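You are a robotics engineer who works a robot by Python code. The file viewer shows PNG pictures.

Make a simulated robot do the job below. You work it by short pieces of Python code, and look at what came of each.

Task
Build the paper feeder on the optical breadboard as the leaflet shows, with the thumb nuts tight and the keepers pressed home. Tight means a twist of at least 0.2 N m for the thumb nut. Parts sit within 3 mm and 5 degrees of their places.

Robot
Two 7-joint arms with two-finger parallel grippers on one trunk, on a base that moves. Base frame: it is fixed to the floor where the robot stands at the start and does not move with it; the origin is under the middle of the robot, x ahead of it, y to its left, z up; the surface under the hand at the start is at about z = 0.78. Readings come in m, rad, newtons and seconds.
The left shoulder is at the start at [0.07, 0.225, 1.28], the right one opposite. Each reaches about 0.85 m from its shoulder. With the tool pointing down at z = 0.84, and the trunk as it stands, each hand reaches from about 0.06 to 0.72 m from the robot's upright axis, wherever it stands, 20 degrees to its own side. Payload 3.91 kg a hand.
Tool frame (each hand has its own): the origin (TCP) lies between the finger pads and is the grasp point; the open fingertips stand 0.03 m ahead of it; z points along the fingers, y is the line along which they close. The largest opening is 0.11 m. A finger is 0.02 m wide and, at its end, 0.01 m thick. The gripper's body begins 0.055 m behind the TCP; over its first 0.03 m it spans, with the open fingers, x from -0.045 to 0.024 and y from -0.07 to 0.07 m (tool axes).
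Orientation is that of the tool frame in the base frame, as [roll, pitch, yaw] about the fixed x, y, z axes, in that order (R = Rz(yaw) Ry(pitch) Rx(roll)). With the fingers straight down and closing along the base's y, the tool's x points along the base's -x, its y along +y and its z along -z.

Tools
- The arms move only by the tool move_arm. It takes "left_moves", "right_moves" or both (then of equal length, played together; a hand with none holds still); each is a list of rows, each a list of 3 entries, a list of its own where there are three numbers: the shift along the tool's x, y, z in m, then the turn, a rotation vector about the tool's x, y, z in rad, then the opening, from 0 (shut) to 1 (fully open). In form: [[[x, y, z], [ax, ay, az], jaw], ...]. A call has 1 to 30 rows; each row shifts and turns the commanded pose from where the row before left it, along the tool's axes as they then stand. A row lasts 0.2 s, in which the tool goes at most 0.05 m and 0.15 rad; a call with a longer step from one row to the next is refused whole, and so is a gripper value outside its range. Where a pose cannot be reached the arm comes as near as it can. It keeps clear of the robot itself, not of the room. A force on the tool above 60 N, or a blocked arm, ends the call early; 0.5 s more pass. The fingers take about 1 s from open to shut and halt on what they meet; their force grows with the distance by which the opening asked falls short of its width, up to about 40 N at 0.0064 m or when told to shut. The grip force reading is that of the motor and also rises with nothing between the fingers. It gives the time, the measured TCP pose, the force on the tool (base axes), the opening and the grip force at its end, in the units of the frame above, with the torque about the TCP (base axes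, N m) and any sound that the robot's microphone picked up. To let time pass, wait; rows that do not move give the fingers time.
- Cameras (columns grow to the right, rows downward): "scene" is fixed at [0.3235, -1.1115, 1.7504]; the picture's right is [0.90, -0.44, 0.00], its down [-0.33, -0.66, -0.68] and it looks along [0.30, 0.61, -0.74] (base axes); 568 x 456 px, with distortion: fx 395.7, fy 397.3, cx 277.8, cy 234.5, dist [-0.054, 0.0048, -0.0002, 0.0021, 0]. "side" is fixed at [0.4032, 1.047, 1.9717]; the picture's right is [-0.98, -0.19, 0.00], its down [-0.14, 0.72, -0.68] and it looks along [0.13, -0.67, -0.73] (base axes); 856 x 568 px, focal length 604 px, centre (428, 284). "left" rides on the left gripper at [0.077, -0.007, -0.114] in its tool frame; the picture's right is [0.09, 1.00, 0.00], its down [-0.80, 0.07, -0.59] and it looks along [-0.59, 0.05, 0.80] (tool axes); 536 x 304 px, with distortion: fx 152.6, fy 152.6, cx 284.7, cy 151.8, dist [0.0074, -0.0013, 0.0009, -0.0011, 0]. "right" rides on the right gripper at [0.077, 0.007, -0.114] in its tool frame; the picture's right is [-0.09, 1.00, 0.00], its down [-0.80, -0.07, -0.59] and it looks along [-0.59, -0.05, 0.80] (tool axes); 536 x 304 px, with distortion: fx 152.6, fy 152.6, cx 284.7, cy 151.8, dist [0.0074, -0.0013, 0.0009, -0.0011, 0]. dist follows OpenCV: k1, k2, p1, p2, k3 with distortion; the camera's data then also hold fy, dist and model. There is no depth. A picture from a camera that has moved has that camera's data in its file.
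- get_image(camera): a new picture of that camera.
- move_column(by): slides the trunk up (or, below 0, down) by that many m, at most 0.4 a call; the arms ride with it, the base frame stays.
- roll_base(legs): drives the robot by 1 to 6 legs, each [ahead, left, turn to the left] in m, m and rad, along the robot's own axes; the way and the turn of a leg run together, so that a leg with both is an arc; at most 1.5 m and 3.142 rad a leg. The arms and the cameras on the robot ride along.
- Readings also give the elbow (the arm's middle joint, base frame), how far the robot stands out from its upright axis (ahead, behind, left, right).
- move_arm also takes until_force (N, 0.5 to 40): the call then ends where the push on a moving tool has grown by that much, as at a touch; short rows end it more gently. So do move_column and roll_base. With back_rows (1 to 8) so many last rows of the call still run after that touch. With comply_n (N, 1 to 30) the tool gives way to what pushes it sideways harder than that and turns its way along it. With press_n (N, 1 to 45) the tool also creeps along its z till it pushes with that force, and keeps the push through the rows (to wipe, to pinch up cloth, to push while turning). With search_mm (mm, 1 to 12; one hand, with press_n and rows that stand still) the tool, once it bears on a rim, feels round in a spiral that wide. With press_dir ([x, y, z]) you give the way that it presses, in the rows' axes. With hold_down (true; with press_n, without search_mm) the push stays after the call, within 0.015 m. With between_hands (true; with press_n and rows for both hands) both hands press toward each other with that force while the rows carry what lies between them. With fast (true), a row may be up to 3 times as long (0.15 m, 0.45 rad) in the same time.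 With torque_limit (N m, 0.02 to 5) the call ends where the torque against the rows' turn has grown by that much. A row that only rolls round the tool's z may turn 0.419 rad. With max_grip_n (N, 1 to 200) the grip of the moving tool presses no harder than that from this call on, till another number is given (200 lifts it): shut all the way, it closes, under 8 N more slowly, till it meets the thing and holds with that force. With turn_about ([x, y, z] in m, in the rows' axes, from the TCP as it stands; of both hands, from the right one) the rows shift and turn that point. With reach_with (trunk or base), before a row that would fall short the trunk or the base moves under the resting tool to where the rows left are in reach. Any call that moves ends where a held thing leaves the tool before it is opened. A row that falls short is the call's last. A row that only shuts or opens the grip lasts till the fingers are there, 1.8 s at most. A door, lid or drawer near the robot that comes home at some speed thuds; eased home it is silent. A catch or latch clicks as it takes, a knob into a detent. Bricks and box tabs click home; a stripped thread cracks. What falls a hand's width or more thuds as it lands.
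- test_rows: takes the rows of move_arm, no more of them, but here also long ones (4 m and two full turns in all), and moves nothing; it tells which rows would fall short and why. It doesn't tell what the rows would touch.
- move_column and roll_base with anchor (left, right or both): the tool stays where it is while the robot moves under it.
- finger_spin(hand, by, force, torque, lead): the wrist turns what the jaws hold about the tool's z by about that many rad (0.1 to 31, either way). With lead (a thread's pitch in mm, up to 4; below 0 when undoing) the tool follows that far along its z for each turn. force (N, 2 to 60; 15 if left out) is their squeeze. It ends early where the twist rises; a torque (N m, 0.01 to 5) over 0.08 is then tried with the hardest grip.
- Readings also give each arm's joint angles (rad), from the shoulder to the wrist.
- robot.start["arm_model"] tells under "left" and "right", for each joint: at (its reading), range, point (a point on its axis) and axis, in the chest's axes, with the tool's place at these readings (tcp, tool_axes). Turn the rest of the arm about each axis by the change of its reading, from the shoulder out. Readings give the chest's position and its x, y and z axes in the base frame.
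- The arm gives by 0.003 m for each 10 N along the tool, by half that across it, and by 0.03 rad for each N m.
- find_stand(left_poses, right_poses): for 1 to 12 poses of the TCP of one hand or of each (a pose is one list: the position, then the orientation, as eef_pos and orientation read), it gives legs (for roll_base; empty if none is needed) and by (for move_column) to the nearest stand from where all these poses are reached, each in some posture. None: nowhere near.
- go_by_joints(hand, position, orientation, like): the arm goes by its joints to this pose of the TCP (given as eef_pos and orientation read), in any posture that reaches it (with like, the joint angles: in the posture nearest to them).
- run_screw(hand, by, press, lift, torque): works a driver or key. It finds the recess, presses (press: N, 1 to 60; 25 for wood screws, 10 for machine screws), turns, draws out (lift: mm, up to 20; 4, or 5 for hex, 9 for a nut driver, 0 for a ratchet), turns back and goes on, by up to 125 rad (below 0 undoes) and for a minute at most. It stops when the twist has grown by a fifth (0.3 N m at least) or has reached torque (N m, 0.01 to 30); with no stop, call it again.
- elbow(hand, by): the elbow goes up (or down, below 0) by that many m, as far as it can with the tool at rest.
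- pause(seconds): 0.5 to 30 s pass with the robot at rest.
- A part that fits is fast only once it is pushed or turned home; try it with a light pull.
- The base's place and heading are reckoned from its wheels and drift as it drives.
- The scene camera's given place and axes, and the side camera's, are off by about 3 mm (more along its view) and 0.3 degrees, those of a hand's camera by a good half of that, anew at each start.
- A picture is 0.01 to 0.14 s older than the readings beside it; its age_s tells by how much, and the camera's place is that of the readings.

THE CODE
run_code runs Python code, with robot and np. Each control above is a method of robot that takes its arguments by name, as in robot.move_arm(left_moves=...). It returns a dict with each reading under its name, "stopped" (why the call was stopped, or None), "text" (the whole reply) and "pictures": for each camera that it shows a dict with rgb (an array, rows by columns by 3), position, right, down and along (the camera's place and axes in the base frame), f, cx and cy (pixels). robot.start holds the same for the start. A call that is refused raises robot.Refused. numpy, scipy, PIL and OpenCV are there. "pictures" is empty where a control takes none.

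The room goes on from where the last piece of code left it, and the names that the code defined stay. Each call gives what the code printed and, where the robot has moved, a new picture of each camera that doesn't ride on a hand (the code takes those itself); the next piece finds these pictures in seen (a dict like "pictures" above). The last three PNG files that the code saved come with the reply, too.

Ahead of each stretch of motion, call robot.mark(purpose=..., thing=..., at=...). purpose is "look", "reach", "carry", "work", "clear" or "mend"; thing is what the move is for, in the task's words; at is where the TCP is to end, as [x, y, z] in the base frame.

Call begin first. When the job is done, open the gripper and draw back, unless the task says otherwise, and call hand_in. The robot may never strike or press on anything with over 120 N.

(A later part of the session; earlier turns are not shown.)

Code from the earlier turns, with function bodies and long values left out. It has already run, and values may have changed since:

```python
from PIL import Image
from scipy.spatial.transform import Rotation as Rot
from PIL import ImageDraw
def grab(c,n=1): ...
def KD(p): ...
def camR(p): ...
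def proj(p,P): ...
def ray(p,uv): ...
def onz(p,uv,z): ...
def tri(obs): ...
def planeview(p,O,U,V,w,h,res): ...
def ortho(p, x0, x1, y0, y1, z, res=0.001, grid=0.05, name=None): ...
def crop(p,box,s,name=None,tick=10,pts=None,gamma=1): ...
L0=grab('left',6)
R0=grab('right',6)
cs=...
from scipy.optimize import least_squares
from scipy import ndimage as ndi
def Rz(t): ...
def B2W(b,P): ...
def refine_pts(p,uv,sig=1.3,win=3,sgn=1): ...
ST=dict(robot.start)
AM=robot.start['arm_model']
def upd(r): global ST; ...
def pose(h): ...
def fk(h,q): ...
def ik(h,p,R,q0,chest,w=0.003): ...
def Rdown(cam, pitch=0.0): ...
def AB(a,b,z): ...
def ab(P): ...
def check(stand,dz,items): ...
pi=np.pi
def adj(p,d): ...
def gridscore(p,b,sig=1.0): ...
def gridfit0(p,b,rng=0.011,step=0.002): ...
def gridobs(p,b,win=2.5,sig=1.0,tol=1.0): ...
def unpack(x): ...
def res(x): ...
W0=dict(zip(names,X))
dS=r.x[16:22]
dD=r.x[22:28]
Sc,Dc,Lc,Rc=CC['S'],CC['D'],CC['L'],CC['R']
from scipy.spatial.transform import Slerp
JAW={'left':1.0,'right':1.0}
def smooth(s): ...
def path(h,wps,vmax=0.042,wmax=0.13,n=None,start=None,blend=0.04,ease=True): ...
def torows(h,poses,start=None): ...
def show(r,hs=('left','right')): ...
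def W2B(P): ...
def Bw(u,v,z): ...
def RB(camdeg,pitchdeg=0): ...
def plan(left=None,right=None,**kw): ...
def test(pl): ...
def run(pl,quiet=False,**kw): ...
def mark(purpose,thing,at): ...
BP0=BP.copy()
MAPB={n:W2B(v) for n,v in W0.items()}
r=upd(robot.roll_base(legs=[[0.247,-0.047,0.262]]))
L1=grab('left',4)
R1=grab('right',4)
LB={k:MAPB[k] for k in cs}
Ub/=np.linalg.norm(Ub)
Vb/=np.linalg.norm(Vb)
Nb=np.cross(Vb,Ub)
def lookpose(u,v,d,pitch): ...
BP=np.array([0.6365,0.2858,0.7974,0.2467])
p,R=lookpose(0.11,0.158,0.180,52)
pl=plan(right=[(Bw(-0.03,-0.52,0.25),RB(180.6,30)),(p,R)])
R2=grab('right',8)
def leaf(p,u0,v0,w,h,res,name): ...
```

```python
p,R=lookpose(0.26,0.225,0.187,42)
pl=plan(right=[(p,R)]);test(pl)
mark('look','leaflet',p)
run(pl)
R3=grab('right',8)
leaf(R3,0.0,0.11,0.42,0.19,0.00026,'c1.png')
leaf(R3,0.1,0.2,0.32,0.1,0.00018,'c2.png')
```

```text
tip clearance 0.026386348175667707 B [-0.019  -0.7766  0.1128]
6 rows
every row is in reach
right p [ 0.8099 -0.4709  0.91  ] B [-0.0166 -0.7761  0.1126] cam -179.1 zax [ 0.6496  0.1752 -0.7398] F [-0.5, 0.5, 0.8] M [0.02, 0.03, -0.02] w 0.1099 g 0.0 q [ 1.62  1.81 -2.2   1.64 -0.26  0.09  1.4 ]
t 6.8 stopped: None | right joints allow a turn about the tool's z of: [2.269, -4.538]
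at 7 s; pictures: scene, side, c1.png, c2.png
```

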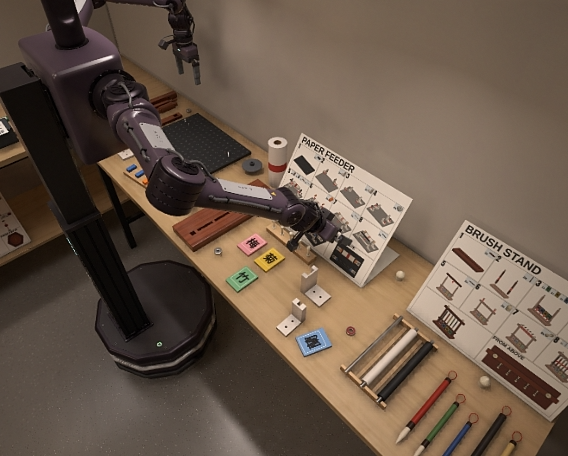

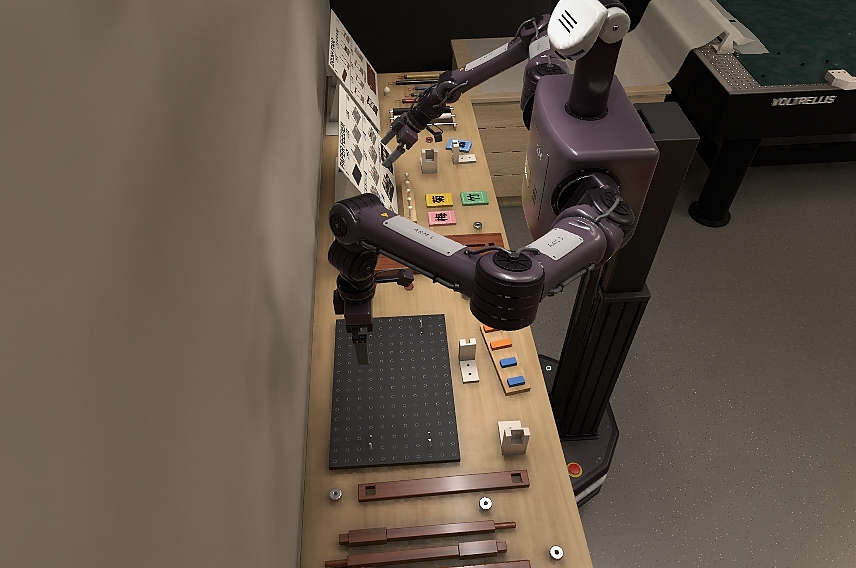

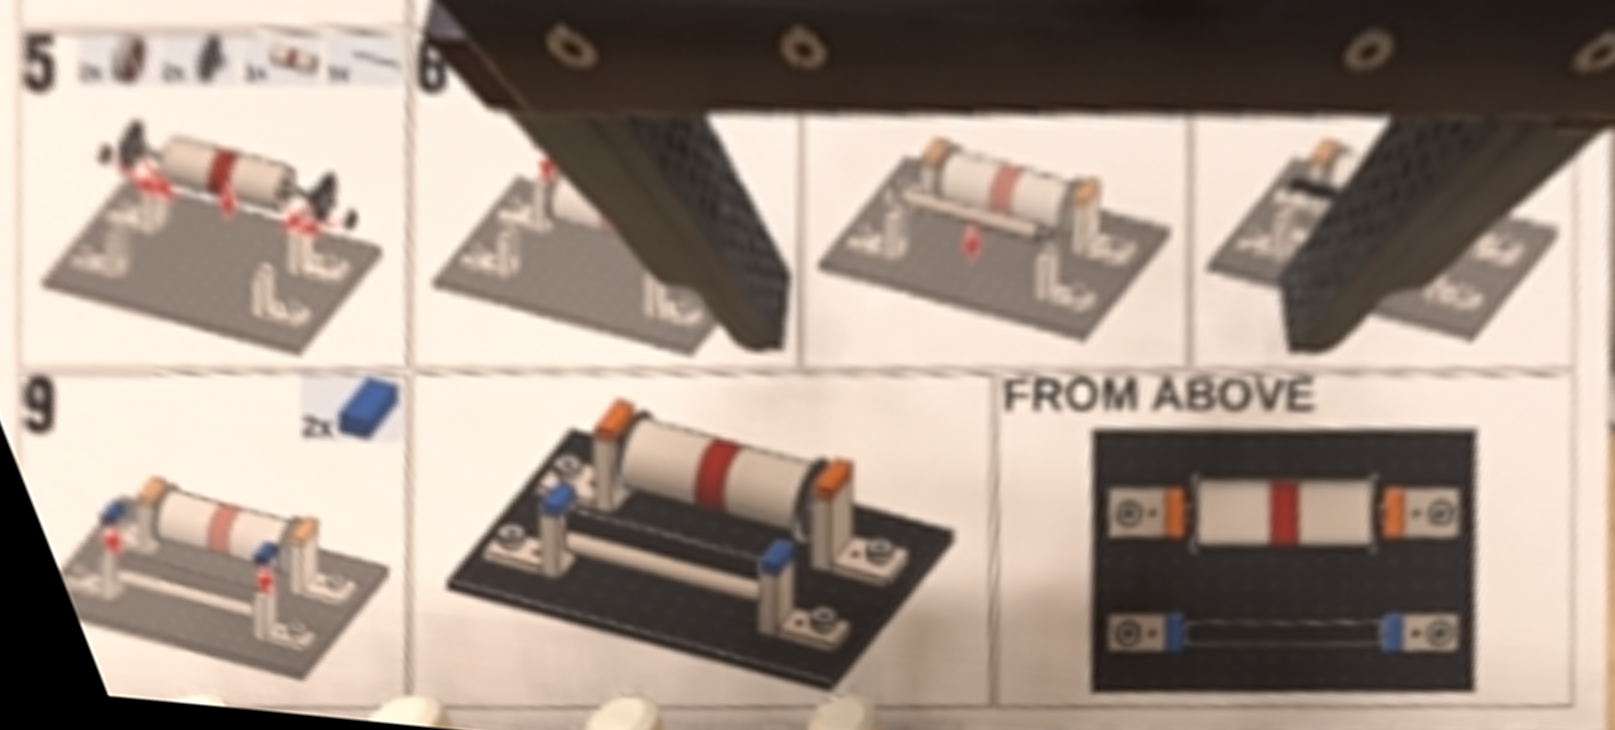

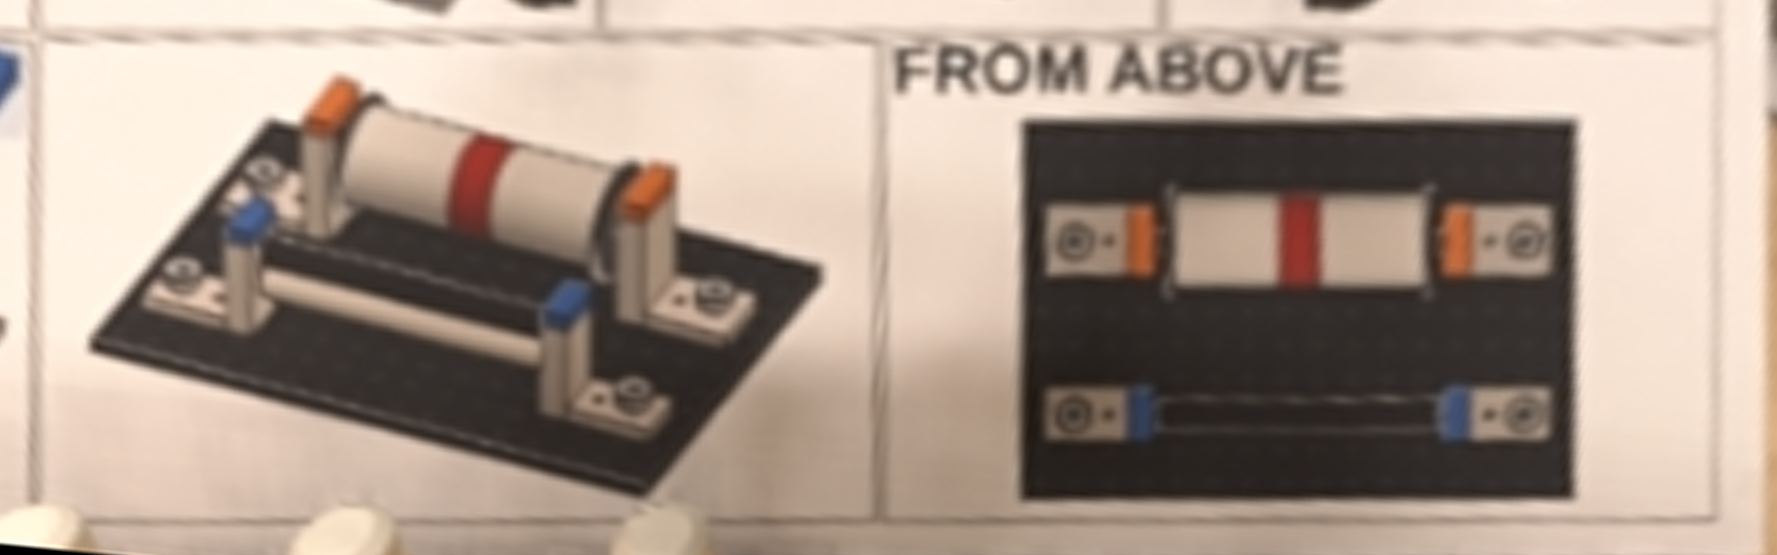

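```python
def toB(p,bp=None):
    bp=BP if bp is None else bp
    q=dict(p);Rb=Rz(bp[3]);q['position']=(np.array(p['position'])-bp[:3])@Rb
    for k in ('right','down','along'): q[k]=np.array(p[k])@Rb
    return q
def fixedB(c,n=4): return toB(adj(grab(c,n),dS if c=='scene' else dD),BP0)
SB0,DB0,LB0,RB0=[toB(p,BP0) for p in (Sc,Dc,Lc,Rc)]
def boxes_edges(boxes):
    E=[]
    for lo,hi in boxes:
        for k in range(3):
            i,j=[(1,2),(0,2),(0,1)][k]
            for a in (lo[i],hi[i]):
                for b in (lo[j],hi[j]):
                    p=np.zeros(3);q=np.zeros(3);p[i]=q[i]=a;p[j]=q[j]=b;p[k]=lo[k];q[k]=hi[k];E.append((p,q))
    return E
def occluded(P,cam,boxes,eps=3e-4):
    d=cam-P;occ=np.zeros(len(P),bool)
    for lo,hi in boxes:
        lo=np.array(lo)+eps;hi=np.array(hi)-eps
        with np.errstate(all='ignore'):
            t1=(lo-P)/d;t2=(hi-P)/d
        tn=np.minimum(t1,t2).max(1);tf=np.maximum(t1,t2).min(1);occ|=(tf>np.maximum(tn,0))&(tn<1)
    return occ
def circle(c,r,n=24,ax=2):
    t=np.linspace(0,2*pi,n+1);P=np.zeros((n+1,3));i,j=[(1,2),(2,0),(0,1)][ax];P[:,i]=r*np.cos(t);P[:,j]=r*np.sin(t);P+=c
    return [(P[k],P[k+1]) for k in range(n)]
def sample(E,step=0.003):
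    P=[];T=[]
    for p,q in E:
        L=np.linalg.norm(q-p);n=max(1,int(L/step))
        for s in (np.arange(n)+.5)/n: P.append(p+s*(q-p));T.append((q-p)/L)
    return np.array(P),np.array(T)
def T4(x):  # x,y,z,yaw[,roll,pitch]
    R=Rz(x[3])
    if len(x)>4: R=R@Rot.from_rotvec([x[4],x[5],0]).as_matrix()
    return np.array(x[:3]),R
def fingerboxes(w):
    return [([-0.011,s*w/2 if s>0 else -w/2-0.02,-0.06],[0.011,w/2+0.02 if s>0 else -w/2,0.032]) for s in (1,-1)]+[([-0.05,-0.075,-0.2],[0.026,0.075,-0.053])]
def visible(p,t,R,P,boxes):
    cam=(p['position']-t)@R;v=~occluded(P,cam,boxes)
    if 'tool' in p:
        Rc_=camR(p);tR=Rc_.T@p['tool'][1];tp=p['position']+Rc_.T@p['tool'][0]
        v&=~occluded((P@R.T+t-tp)@tR,(p['position']-tp)@tR,fingerboxes(p['tool'][2]),0)
    return v
def edgefit(ps,model,x0,free=None,rngs=(4,3,2,1.5),prior=None,step=0.003,thr=4,tf=None):
    x=np.array(x0,float);free=list(range(len(x))) if free is None else list(free);x00=x.copy()
    for rng in rngs:
        E,boxes,(t,R)=model(x);obs=[]
        cnt=[max(1,int(np.linalg.norm(q-p)/step)) for p,q in E]
        def samp(E):
            return np.concatenate([p+((np.arange(n)+.5)/n)[:,None]*(q-p) for (p,q),n in zip(E,cnt)])
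        P=samp(E);T=np.concatenate([np.tile((q-p)/np.linalg.norm(q-p),(n,1)) for (p,q),n in zip(E,cnt)])
        for p in ps:
            v=visible(p,t,R,P,boxes);uv=proj(p,P@R.T+t);uv2=proj(p,(P+1e-4*T)@R.T+t)
            d=uv2-uv;d/=np.linalg.norm(d,axis=1)[:,None]+1e-12;nn=np.c_[-d[:,1],d[:,0]]
            H,W=p['rgb'].shape[:2];v&=np.isfinite(uv[:,0])&(uv[:,0]>2)&(uv[:,0]<W-3)&(uv[:,1]>2)&(uv[:,1]<H-3)
            idx=np.where(v)[0]
            if not len(idx): continue
            if '_sm' not in p: p['_sm']=[ndi.spline_filter(ndi.gaussian_filter(p['rgb'][...,c].astype(float),0.5)) for c in range(3)]
            s=np.arange(-rng-.25,rng+.26,0.125);q=uv[idx,None]+s[None,:,None]*nn[idx,None]
            pr=np.stack([ndi.map_coordinates(g,[q[...,1],q[...,0]],prefilter=False) for g in p['_sm']],-1)
            g=np.linalg.norm(pr[:,4:]-pr[:,:-4],axis=2)/0.5/1.7;sm=s[2:-2]
            loc=np.zeros_like(g,bool);loc[:,1:-1]=(g[:,1:-1]>=g[:,:-2])&(g[:,1:-1]>g[:,2:])
            sc=np.where(loc,np.minimum(g,25)*np.exp(-(sm/rng)**2*1.5),0);k=sc.argmax(1);gm=g[np.arange(len(k)),k];ok=(gm>thr)&(sc.max(1)>0)
            obs.append((p,idx[ok],(uv[idx]+sm[k][:,None]*nn[idx])[ok],nn[idx][ok],np.sqrt(np.minimum(gm[ok],20)/20)))
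        def f(y):
            xx=x.copy();xx[free]=y;E,_,(t,R)=model(xx);Pw=samp(E)@R.T+t
            o=[((proj(p,Pw[i])-m)*n_).sum(1)*w for p,i,m,n_,w in obs]
            if prior is not None: o.append(((xx-x00)/np.array(prior))[free]*0.3)
            return np.concatenate(o)
        r=least_squares(f,x[free],loss='cauchy',f_scale=0.3,x_scale=1e-3);x[free]=r.x
    print('fit',x,'n',len(r.fun),'med',round(float(np.median(abs(r.fun))),2));return x
def overlay(p,models,size=700,pad=8,gamma=1,box=None):
    pts=[]
    for E,boxes,(t,R) in models:
        P,_=sample(E,0.002);v=visible(p,t,R,P,boxes);pts.append(proj(p,P[v]@R.T+t))
    pts=np.concatenate(pts);pts=pts[np.isfinite(pts[:,0])];H,W=p['rgb'].shape[:2]
    if box is None:
        lo=np.maximum(pts.min(0)-pad,0).astype(int);hi=np.minimum(pts.max(0)+pad,[W,H]).astype(int);box=(*lo,*hi)
    s=max(1,int(size/max(box[2]-box[0],box[3]-box[1])));im=crop(p,box,s,tick=10 if s>4 else 20,gamma=gamma);d=ImageDraw.Draw(im)
    for u,v in pts: u=(u-box[0])*s;v=(v-box[1])*s;d.ellipse([u-1,v-1,u+1,v+1],fill=(0,255,0))
    return im
def sheet(ims,name='c1.png'):
    W=sum(i.width for i in ims);H=max(i.height for i in ims);o=Image.new('RGB',(W,H));x=0
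    for i in ims: o.paste(i,(x,0));x+=i.width
    o.save(name)
# stand frame: origin on the underside at the stud hole, x outward (away from the upright)
def stand(x,dim):
    w,h,xi,xo,xe,ft,pw,pd,pz=dim
    boxes=[([xi,-w/2,0],[xo,w/2,pz]),([xi,-w/2,pz-0.001],[xo,-pw/2,h]),([xi,pw/2,pz-0.001],[xo,w/2,h]),([xi+pd,-w/2,pz-0.001],[xo,w/2,h]),([xo-0.001,-w/2,0],[xe,w/2,ft])]
    A=lambda *a:np.array(a,float);E=[]
    top=[(xi,-w/2),(xo,-w/2),(xo,w/2),(xi,w/2),(xi,pw/2),(xi+pd,pw/2),(xi+pd,-pw/2),(xi,-pw/2)]
    for i in range(8): E.append((A(*top[i],h),A(*top[(i+1)%8],h)))
    for s in (1,-1):
        E+=[(A(xi,s*w/2,0),A(xi,s*w/2,h)),(A(xo,s*w/2,ft),A(xo,s*w/2,h)),(A(xo,s*w/2,ft),A(xe,s*w/2,ft)),(A(xi,s*pw/2,pz),A(xi,s*pw/2,h))]
    E+=[(A(xe,-w/2,ft),A(xe,w/2,ft)),(A(xo,-w/2,ft),A(xo,w/2,ft)),(A(xi,-pw/2,pz),A(xi,pw/2,pz))]
    E+=circle(A(0,0,ft),0.0034,8)+circle(A(-0.025,0,ft),0.0034,8)
    return E,boxes,T4(x)
ZT=-0.016
DW=np.array([0.049,0.080,-0.058,-0.040,0.020,0.008,0.027,0.010,0.045]);DN=np.array([0.038,0.068,-0.058,-0.040,0.020,0.008,0.011,0.012,0.02])
def mk(o,yaw): return np.array([o[0],o[1],ZT,yaw])
c=(np.array([0.7033,-0.5453,0.78])-BP0[:3])@Rz(BP0[3]);w2=mk(c[:2]+[0,-0.049],np.radians(-89.3))
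a=onz(SB0,(126,154),-0.008);b_=onz(SB0,(123.3,151.4),-0.008);print(a,b_)
w1=mk(a,np.radians(-92));n1=mk(MAPB['n1h_out'],np.radians(93.6));n2=mk(MAPB['n2h_out'],np.radians(183.8))
RB1=toB(R1)
x=edgefit([SB0,DB0,RB1],lambda x:stand(x[:4],x[4:]),np.r_[w2,DW],prior=[.01,.01,.001,.1]+[.003]*9,rngs=(2,1.5,1,1));w2=x[:4];DW=x[4:]
w1=edgefit([SB0,DB0,LB0],lambda x:stand(x,DW),w1,free=[0,1,3],rngs=(4,3,2,1.5,1))
x=edgefit([DB0,LB0,RB0],lambda x:stand(x[:4],x[4:]),np.r_[n1,DN],prior=[.01,.01,.001,.1]+[.003]*8+[0.01],rngs=(2,1.5,1,1));n1=x[:4];DN=x[4:]
n2=edgefit([SB0,DB0,RB0],lambda x:stand(x,DN),n2,free=[0,1,3],rngs=(2,1.5,1))
sheet([overlay(SB0,[stand(w2,DW)],450),overlay(RB1,[stand(w2,DW)],600),overlay(DB0,[stand(w1,DW)],450)],'c1.png')
sheet([overlay(RB0,[stand(n1,DN)],500),overlay(DB0,[stand(n1,DN)],500),overlay(SB0,[stand(n2,DN)],500)],'c2.png')
```

```text
[-0.2552  0.134  -0.008 ] [-0.2556  0.1584 -0.008 ]
fit [-0.142  -0.8755 -0.016  -1.5439  0.0494  0.0797 -0.0578 -0.0391  0.0196  0.0072  0.0296  0.0134  0.0458] n 532 med 0.2
fit [-0.2545  0.1317 -0.016  -1.5733] n 431 med 0.24
fit [-0.1829 -0.0176 -0.016   1.6251  0.0375  0.0685 -0.0573 -0.0393  0.0193  0.0076  0.0099  0.0132  0.0142] n 525 med 0.13
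fit [-0.2804 -0.882  -0.016   3.1894] n 565 med 0.26
at 7 s; pictures: c1.png, c2.png
```

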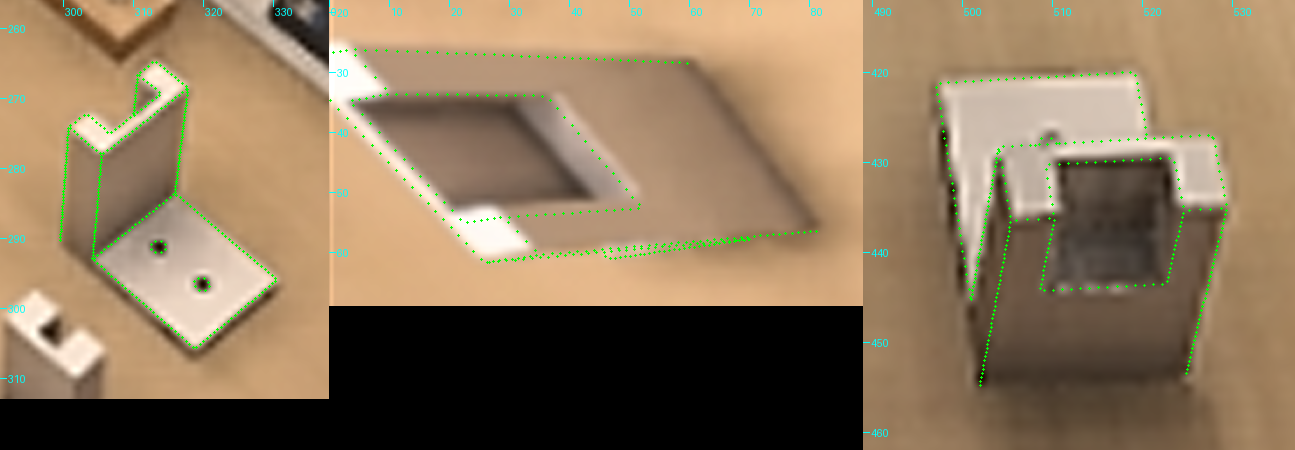

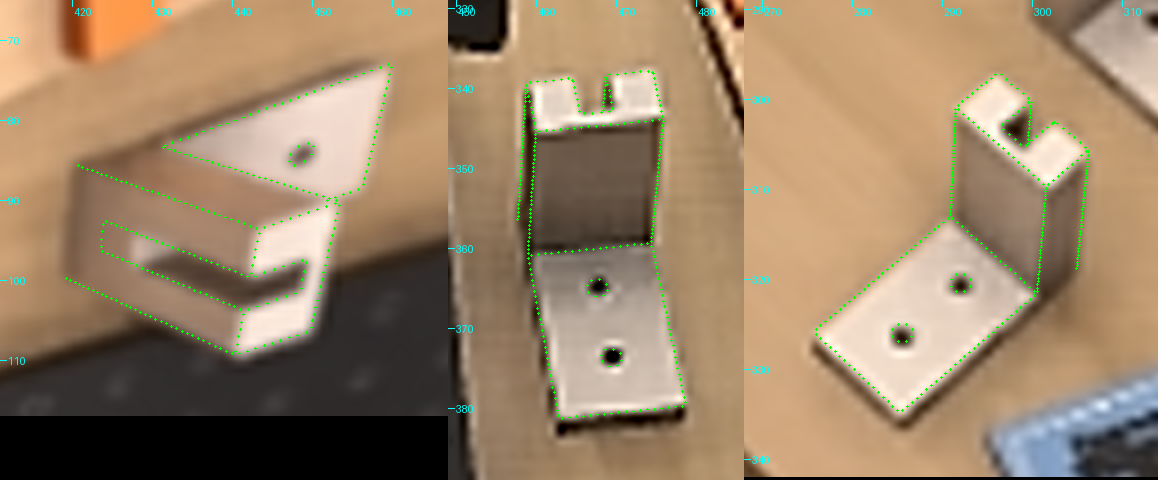

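```python
DN[8]=0.022
def upright(s,dim): return np.array(s[:3])+Rz(s[3])@[(dim[2]+dim[3])/2,0,dim[1]]
def op(w): return w/0.11
tR=upright(w2,DW);tL=upright(w1,DW);print(tR,tL)
pL0=W2B(pose('left')[0]);hl=tL+[0,0,0.06];hr=tR+[0,0,0.06]
lw=[(Bw(*(pL0+(hl-pL0)*s+[0,0,0.05*np.sin(pi*s)])),RB(180+(np.degrees(w1[3])-180)*s),1-(1-op(0.075))*s) for s in (1/3,2/3,1)]
rw=[(Bw(-0.09,-0.80,0.145),RB(225,20)),(Bw(*hr),RB(np.degrees(w2[3])),op(0.075))]
pl=plan(left=lw,right=rw,wmax=0.28);test(pl)
```

```text
[-0.1433 -0.827   0.0636] [-0.2544  0.1802  0.0637]
18 rows
left hand would fall short: row 11, 12, 13, 14, 15, 16, 17, 18 (row 11: joint 3, 5 at its end (1 is at the shoulder); short by 0.022 m and 0.279 rad; another posture of the arm reaches the last pose; with reach_with the robot looks for a place from which the rows are in reach)
at 7 s; pictures: scene, side
```

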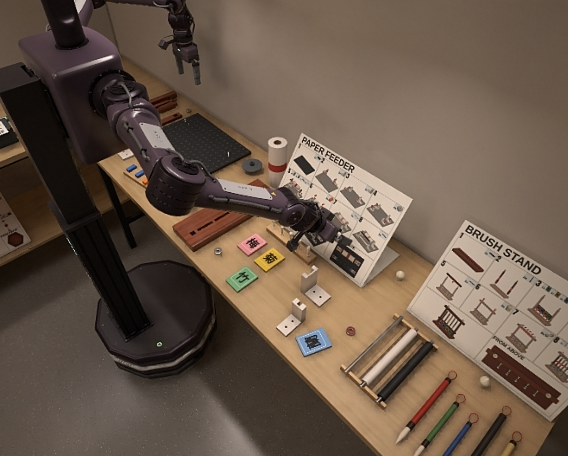

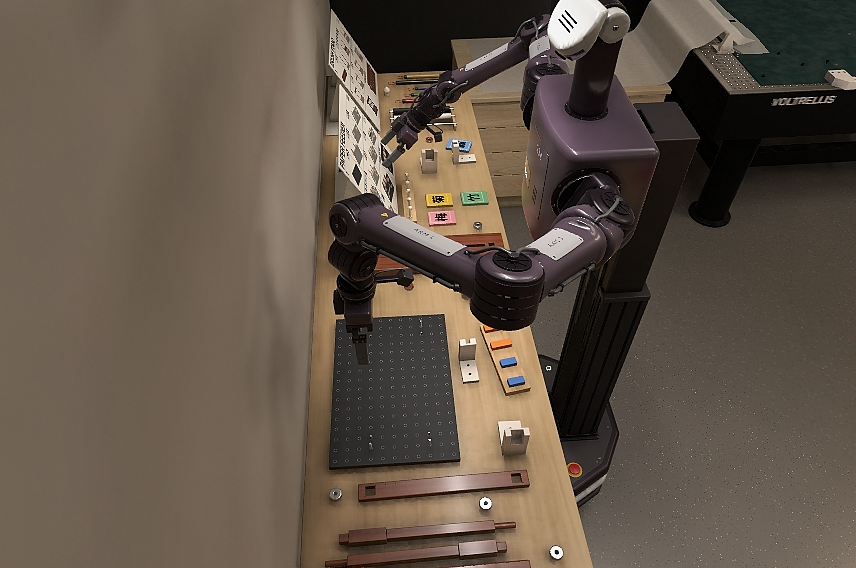

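```python
def chest(): return np.array(ST['chest position']),np.array(ST['chest axes']).T
print(chest())
def best_ik(h,p,R,j7,ch=None,q0=None):
    ch=chest() if ch is None else ch;rg=np.array(AM[h]['range']);out=[]
    for s in ([1.3,1.0,-1.7,1.6,-1.0,0,j7],[0.8,1.2,-1.4,1.8,-0.9,-0.3,j7],[1.0,1.6,-1.9,2.0,-0.7,-0.3,j7],[0.5,1.2,-0.9,2.0,-0.7,-0.6,j7]) if q0 is None else [q0]:
        q,e=ik(h,p,R,np.array(s),ch);m=np.minimum(q-rg[:,0],rg[:,1]-q).min();out.append((e>1.5e-3,-m,e,q))
    out.sort(key=lambda o:o[:3]);return out[0][3],out[0][2],-out[0][1]
print(best_ik('left',Bw(*hl),RB(np.degrees(w1[3])),-2.6))
for zz in ([0.16,0.13],[0.2,0.15]):
  for vv in ([0.10,0.16],[0.16,0.22]):
    lw=[(Bw(-0.03,vv[0],zz[0]),RB(90),0.9),(Bw(-0.14,vv[1],zz[1]),RB(0),0.8),(Bw(*hl),RB(np.degrees(w1[3])),op(0.075))]
    test(plan(left=lw,wmax=0.28))
```

```text
(array([ 0.253 , -0.0188,  1.2798]), array([[ 0.968 , -0.2511,  0.0033],
       [ 0.2511,  0.968 , -0.0003],
       [-0.0031,  0.0011,  1.    ]]))
(array([ 1.1604,  1.9648, -1.7271,  2.4239, -1.0853, -0.283 , -2.7756]), np.float64(9.299292268269568e-05), np.float64(0.0894144724457524))
18 rows
every row is in reach
18 rows
every row is in reach
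18 rows
every row is in reach
18 rows
every row is in reach
at 7 s; pictures: scene, side
```

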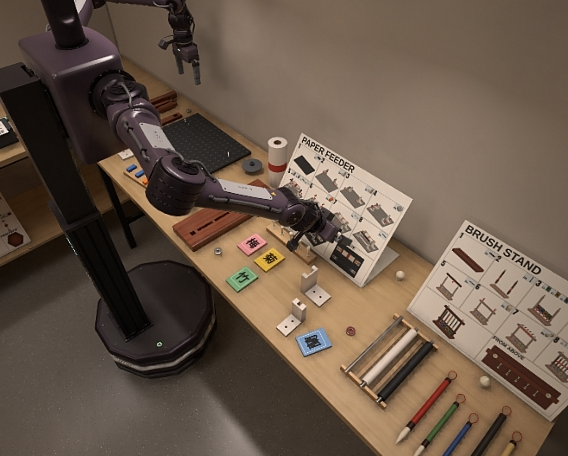

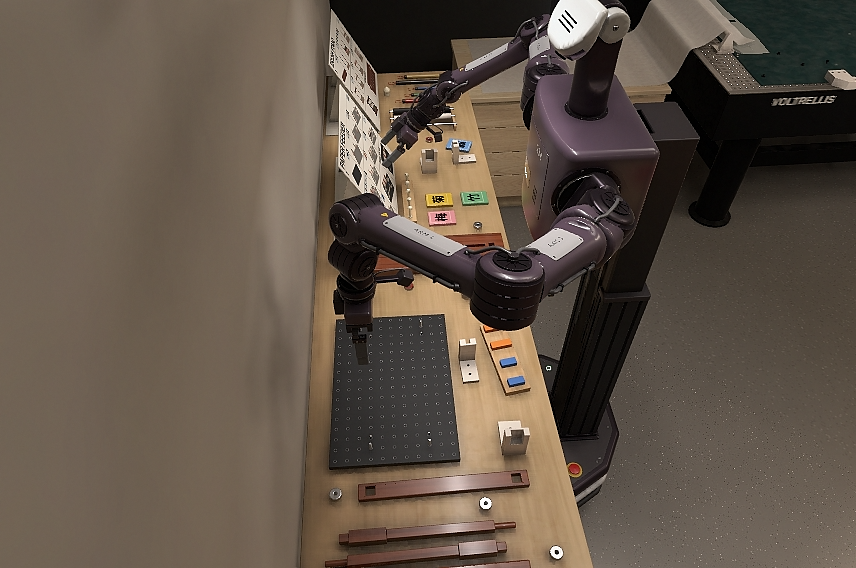

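```python
dH={'left':np.zeros(6),'right':np.zeros(6)}
HP=[]
def hraw(h,n=4):
    p=grab(h,n);tp,tR=pose(h);p['tp']=tp;p['tR']=tR;p['w']=ST[h+'_grip_width'];p['bp']=BP.copy();p['id']=len(HP);HP.append(p);return p
def hB(p,bp=None,d=None):
    q=adj(p,dH[p['name']] if d is None else d);Rc_=camR(q);q['tool']=(Rc_@(p['tp']-q['position']),Rc_@p['tR'],p['w'])
    return toB(q,bp)
def hcam(h,n=4): return hB(hraw(h,n))
lw=[(Bw(-0.03,0.10,0.19),RB(90),0.9),(Bw(-0.14,0.16,0.14),RB(0),0.8),(Bw(*hl),RB(np.degrees(w1[3])),op(0.075))]
pl=plan(left=lw,right=rw,wmax=0.24)
mark('reach','wide roll stands',Bw(*hr))
run(pl,fast=True)
pl_=hcam('left');pr_=hcam('right')
w1b=edgefit([pl_],lambda x:stand(x,DW),w1,rngs=(5,4,3,2,1.5));w2b=edgefit([pr_],lambda x:stand(x,DW),w2,rngs=(5,4,3,2,1.5))
print(w1,w2)
sheet([overlay(pl_,[stand(w1b,DW)],800,pad=25),overlay(pr_,[stand(w2b,DW)],800,pad=25)])
```

```text
left p [0.344  0.396  0.9225] B [-0.2567  0.1783  0.1251] cam -90.2 zax [-0.0023  0.0025 -1.    ] F [0.4, 0.4, -0.5] M [0.01, 0.02, -0.01] w 0.0792 g 0.1 q [ 1.46  2.01 -1.96  2.43 -1.21 -0.33 -2.8 ]
right p [ 0.698  -0.5497  0.9226] B [-0.1444 -0.8252  0.1252] cam -88.3 zax [-0.0055  0.0026 -1.    ] F [0.0, 0.1, 1.1] M [0.02, 0.0, -0.01] w 0.0801 g 0.1 q [ 1.52  1.7  -1.85  1.41 -1.25  0.06 -0.31]
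t 12.0 stopped: None | left joints allow a turn about the tool's z of: [0.175, -5.76] right joints allow a turn about the tool's z of: [3.316, -2.618]
fit [-0.2596  0.1332 -0.0159 -1.5716] n 190 med 0.25
fit [-0.1491 -0.8574 -0.0601 -1.5283] n 31 med 0.12
[-0.2545  0.1317 -0.016  -1.5733] [-0.142  -0.8755 -0.016  -1.5439]
at 12 s; pictures: scene, side, c1.png
```

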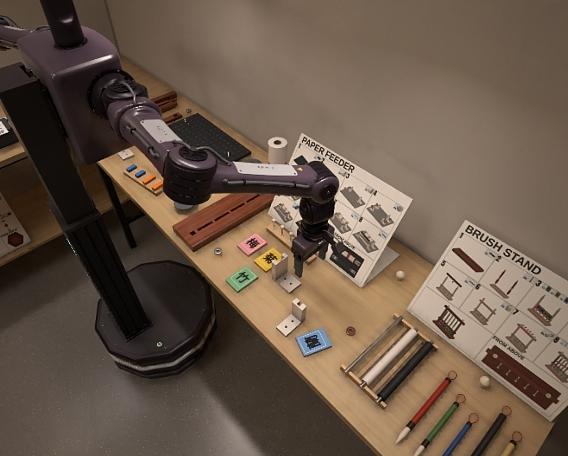

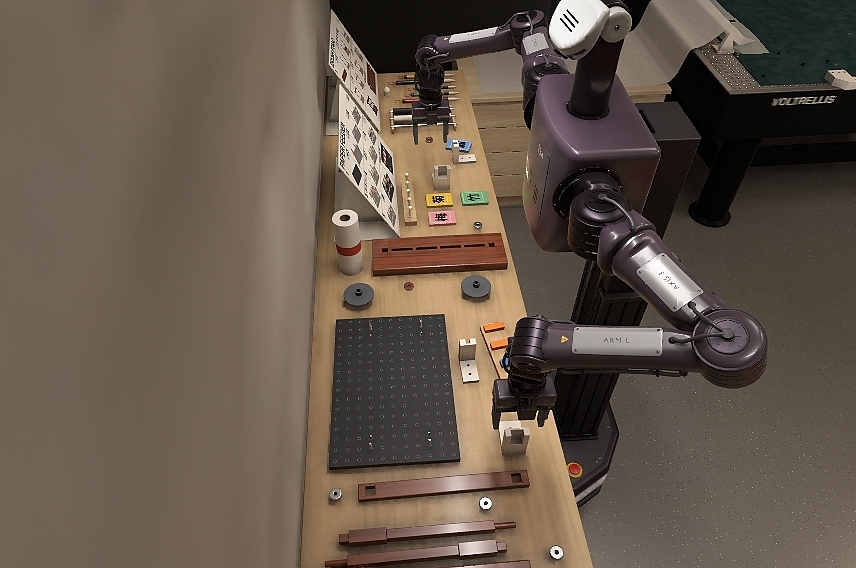

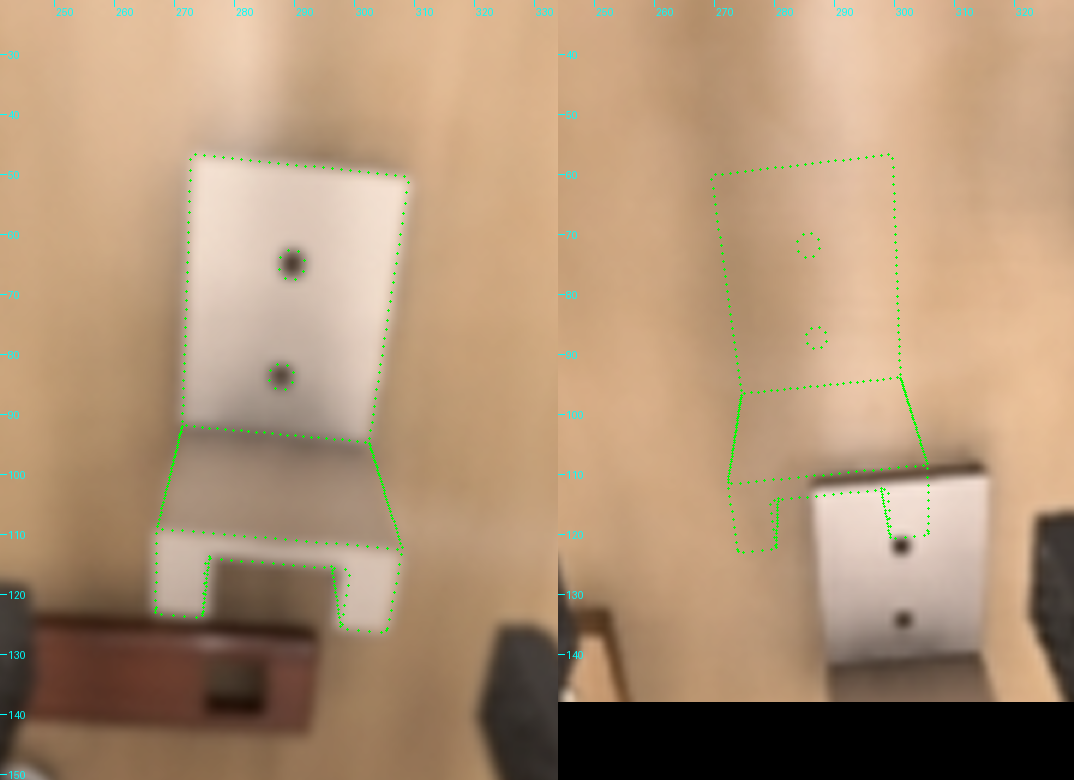

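```python
S1=fixedB('scene');D1=fixedB('side')
a=onz(pr_,(301.2,121.8),ZT+0.0075);b_=onz(pr_,(301.6,134.3),ZT+0.0075);print(a,b_)
w2=mk(a,np.arctan2(*(a-b_)[1::-1]))
w2f=edgefit([S1,D1],lambda x:stand(x,DW),w2,free=[0,1,3],rngs=(3,2,1.5,1))
w2b=edgefit([pr_],lambda x:stand(x,DW),w2,free=[0,1,3],rngs=(3,2,1.5))
sheet([overlay(S1,[stand(w2f,DW)],600,pad=25),Image.fromarray(pr_['rgb'][:190]).resize((1072,380),Image.LANCZOS)])
def diffim(a,b): return Image.fromarray(np.clip(np.abs(a['rgb'].astype(int)-b['rgb'].astype(int))*3,0,255).astype(np.uint8))
sheet([diffim(S1,SB0),diffim(D1,DB0).crop((300,0,620,568))],'c2.png')
```

```text
[-0.1718 -0.7848 -0.0085] [-0.1727 -0.7595 -0.0085]
fit [-0.1749 -0.7847 -0.016  -1.5527] n 392 med 0.25
fit [-0.1718 -0.7845 -0.016  -1.545 ] n 130 med 0.13
at 12 s; pictures: c1.png, c2.png
```

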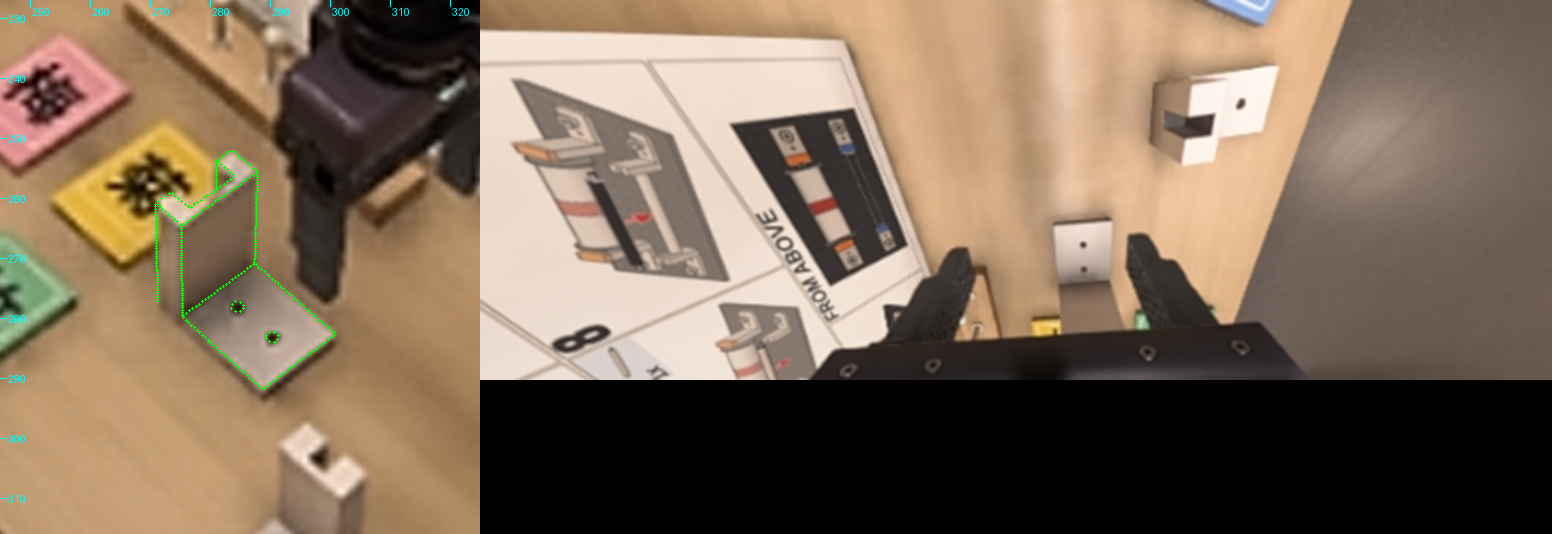

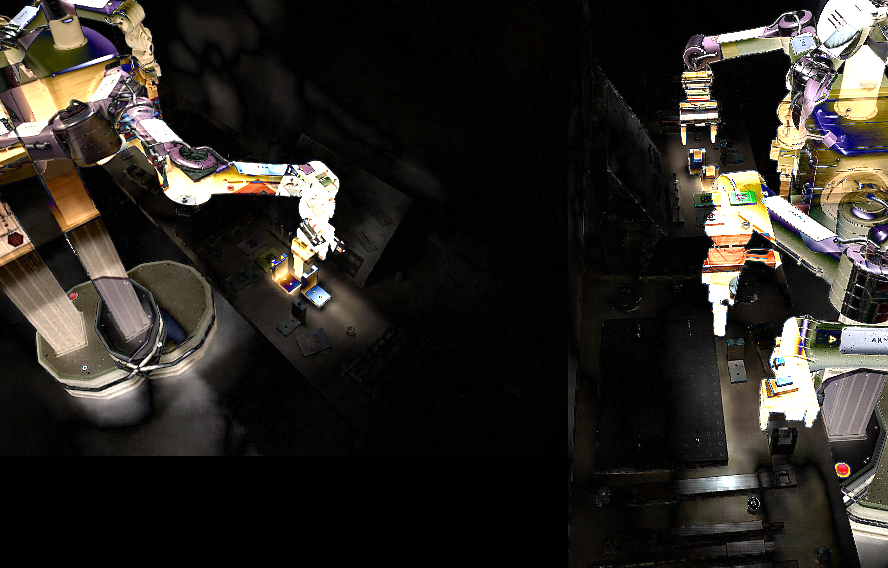

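```python
def toolcam(p,d=None):
    q=adj(p,dH[p['name']] if d is None else d);o=dict(q);o['position']=(q['position']-p['tp'])@p['tR']
    for k in ('right','down','along'): o[k]=np.array(q[k])@p['tR']
    return o
def fingerpts(w): return np.array([[x,s*w/2,z] for s in (1,-1) for x in (-0.01,0.01) for z in (0.03,0.0)])
ims=[]
for p in (HP[0],HP[1]):
    q=toolcam(p);print(q['position'],camR(q))
    ims.append(crop(q,(205,105,370,180),9,pts=proj(q,fingerpts(p['w'])),gamma=0.6))
o=Image.new('RGB',(ims[0].width,ims[0].height*2));o.paste(ims[0],(0,0));o.paste(ims[1],(0,ims[0].height));o.save('c1.png')
```

```text
[ 0.075  -0.007  -0.1151] [[ 0.0896  0.996   0.0014]
 [-0.8005  0.0729 -0.5949]
 [-0.5926  0.0521  0.8038]]
[ 0.0781  0.0067 -0.112 ] [[-0.0861  0.9963 -0.0005]
 [-0.8007 -0.0695 -0.5951]
 [-0.5929 -0.0508  0.8037]]
at 12 s; pictures: c1.png
```

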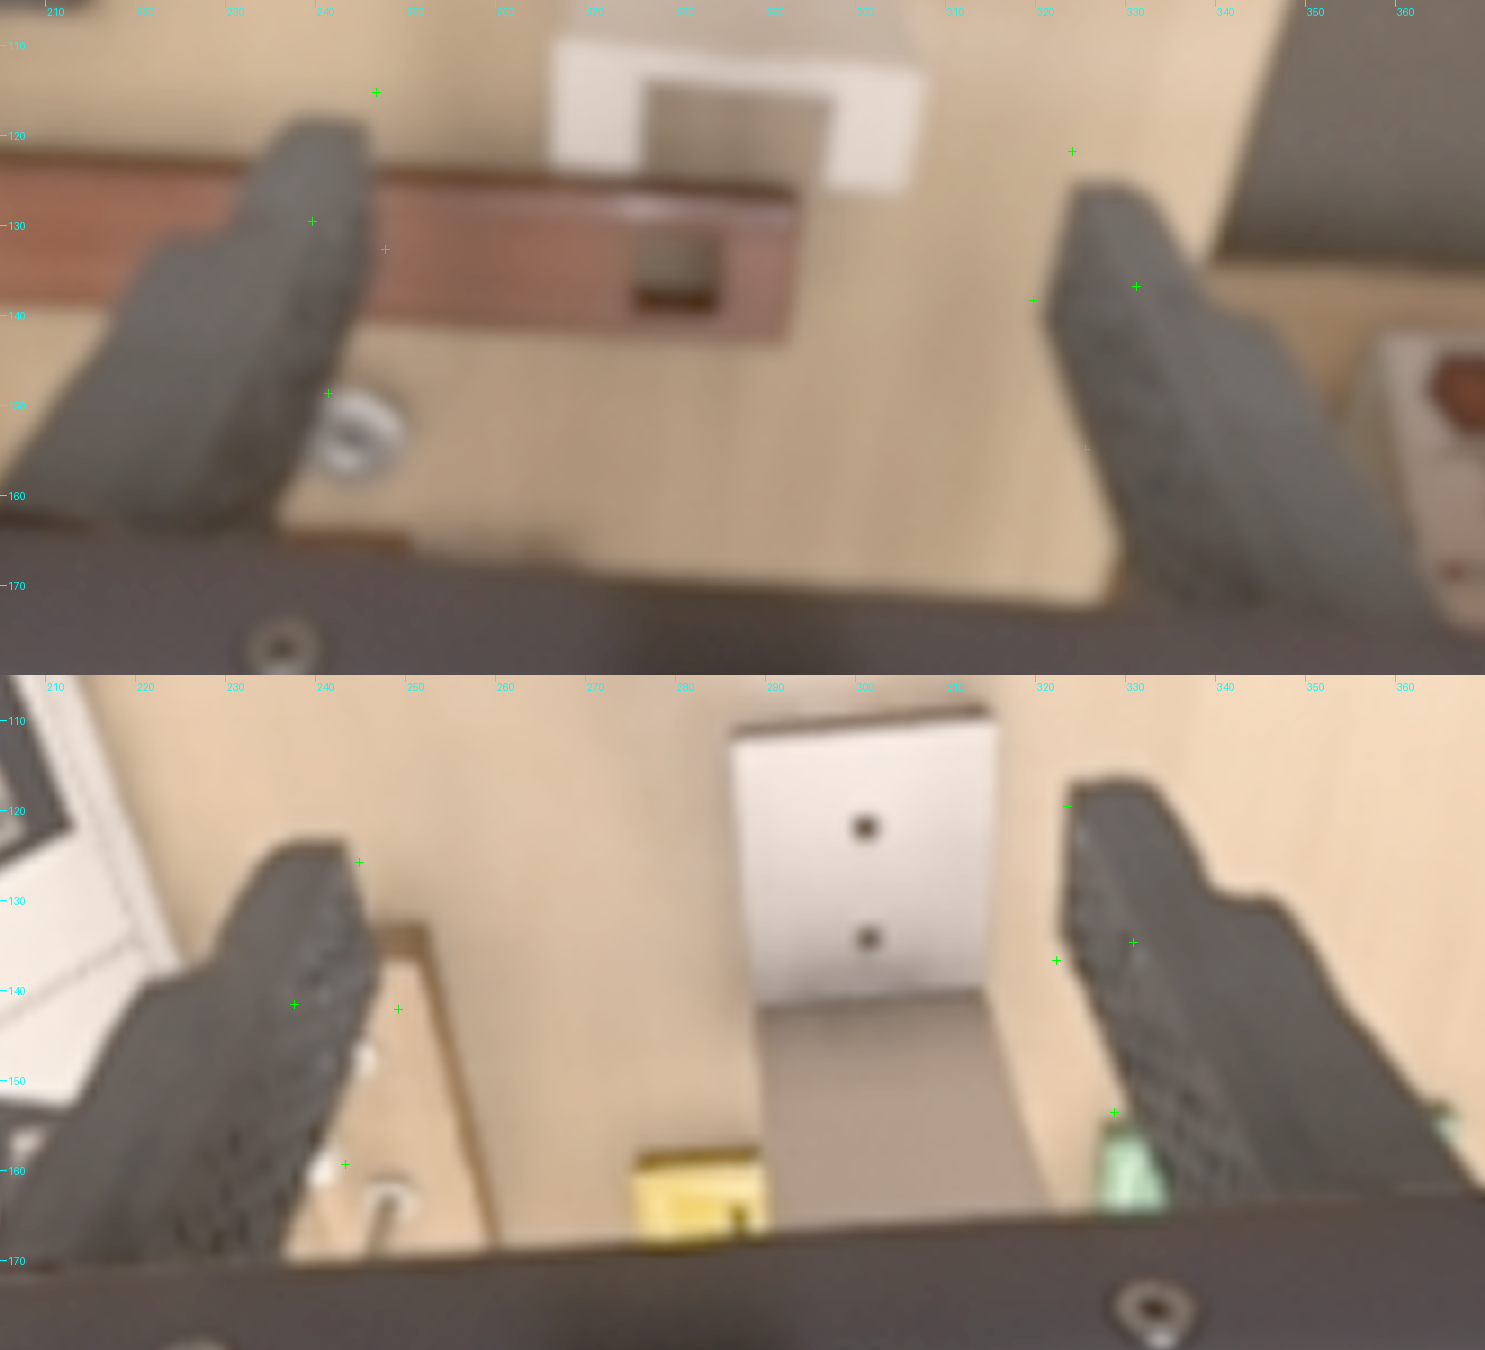

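```python
MOUNT={}
for h,p in (('left',L0),('right',R0)):
    tp=np.array(robot.start[h+'_eef_pos']);tR=Rot.from_euler('xyz',robot.start[h+'_orientation']).as_matrix()
    print(h,(p['position']-tp)@tR,camR(p)@tR)
    MOUNT[h]=((p['position']-tp)@tR,camR(p)@tR)
M=np.diag([1,-1,1.]);Mc=np.diag([-1,1,1.])
mp=(MOUNT['left'][0]+M@MOUNT['right'][0])/2;u,s,vt=np.linalg.svd((MOUNT['left'][1]+Mc@MOUNT['right'][1]@M)/2);mR=u@vt
MOUNT={'left':(mp,mR),'right':(M@mp,Mc@mR@M)};print(MOUNT)
def posefromcam(p):
    mp,mR=MOUNT[p['name']];tR=camR(p).T@mR;return p['position']-tR@mp,tR
for h in ('left','right'):
    for k in range(2):
        p=grab(h);tp,tR=posefromcam(p);print(h,tp,Rot.from_matrix(tR).as_euler('xyz'),ST[h+'_eef_pos'],ST[h+'_orientation'])
def sync(hs=('left','right')):
    for h in hs:
        tp,tR=posefromcam(grab(h));ST[h+'_eef_pos']=tp;ST[h+'_orientation']=Rot.from_matrix(tR).as_euler('xyz')
def hraw(h,n=4):
    grab(h);p=grab(h,n);p['tp'],p['tR']=posefromcam(p);p['w']=ST[h+'_grip_width'];p['bp']=BP.copy();p['id']=len(HP);HP.append(p)
    ST[h+'_eef_pos']=p['tp'];ST[h+'_orientation']=Rot.from_matrix(p['tR']).as_euler('xyz');return p
HP=[];pl_=hcam('left');pr_=hcam('right')
w1b=edgefit([pl_],lambda x:stand(x,DW),w1b,rngs=(3,2,1.5));w2b=edgefit([pr_],lambda x:stand(x,DW),w2b,free=[0,1,3],rngs=(3,2,1.5))
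ims=[]
for p in (HP[0],HP[1]):
    q=toolcam(p);ims.append(crop(q,(205,105,370,150),9,pts=proj(q,fingerpts(p['w'])),gamma=0.6))
o=Image.new('RGB',(ims[0].width,ims[0].height*2));o.paste(ims[0],(0,0));o.paste(ims[1],(0,ims[0].height));o.save('c1.png')
```

```text
left [ 0.0767 -0.007  -0.1148] [[ 0.0887  0.9961  0.0015]
 [-0.8006  0.0722 -0.5949]
 [-0.5926  0.0516  0.8038]]
right [ 0.0763  0.0083 -0.1138] [[-0.0894  0.996  -0.0014]
 [-0.8009 -0.0727 -0.5944]
 [-0.5921 -0.052   0.8042]]
{'left': (array([ 0.0765, -0.0077, -0.1143]), array([[ 0.0891,  0.996 ,  0.0014],
       [-0.8007,  0.0725, -0.5946],
       [-0.5924,  0.0518,  0.804 ]])), 'right': (array([ 0.0765,  0.0077, -0.1143]), array([[-0.0891,  0.996 , -0.0014],
       [-0.8007, -0.0725, -0.5946],
       [-0.5924, -0.0518,  0.804 ]]))}
left [0.343  0.3973 0.9234] [ 3.14    0.0033 -1.3275] [0.344, 0.396, 0.9225] [3.14, 0.003, -1.328]
left [0.343  0.3973 0.9234] [ 3.14    0.0033 -1.3275] [0.344, 0.396, 0.9225] [3.14, 0.003, -1.328]
right [ 0.6992 -0.551   0.9203] [ 3.138   0.0045 -1.292 ] [0.698, -0.5497, 0.9226] [3.137, 0.004, -1.295]
right [ 0.6992 -0.551   0.9203] [ 3.138   0.0045 -1.292 ] [0.698, -0.5497, 0.9226] [3.137, 0.004, -1.295]
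fit [-0.2596  0.1332 -0.016  -1.5711] n 190 med 0.25
fit [-0.1717 -0.7845 -0.016  -1.5453] n 122 med 0.13
at 12 s; pictures: c1.png
```

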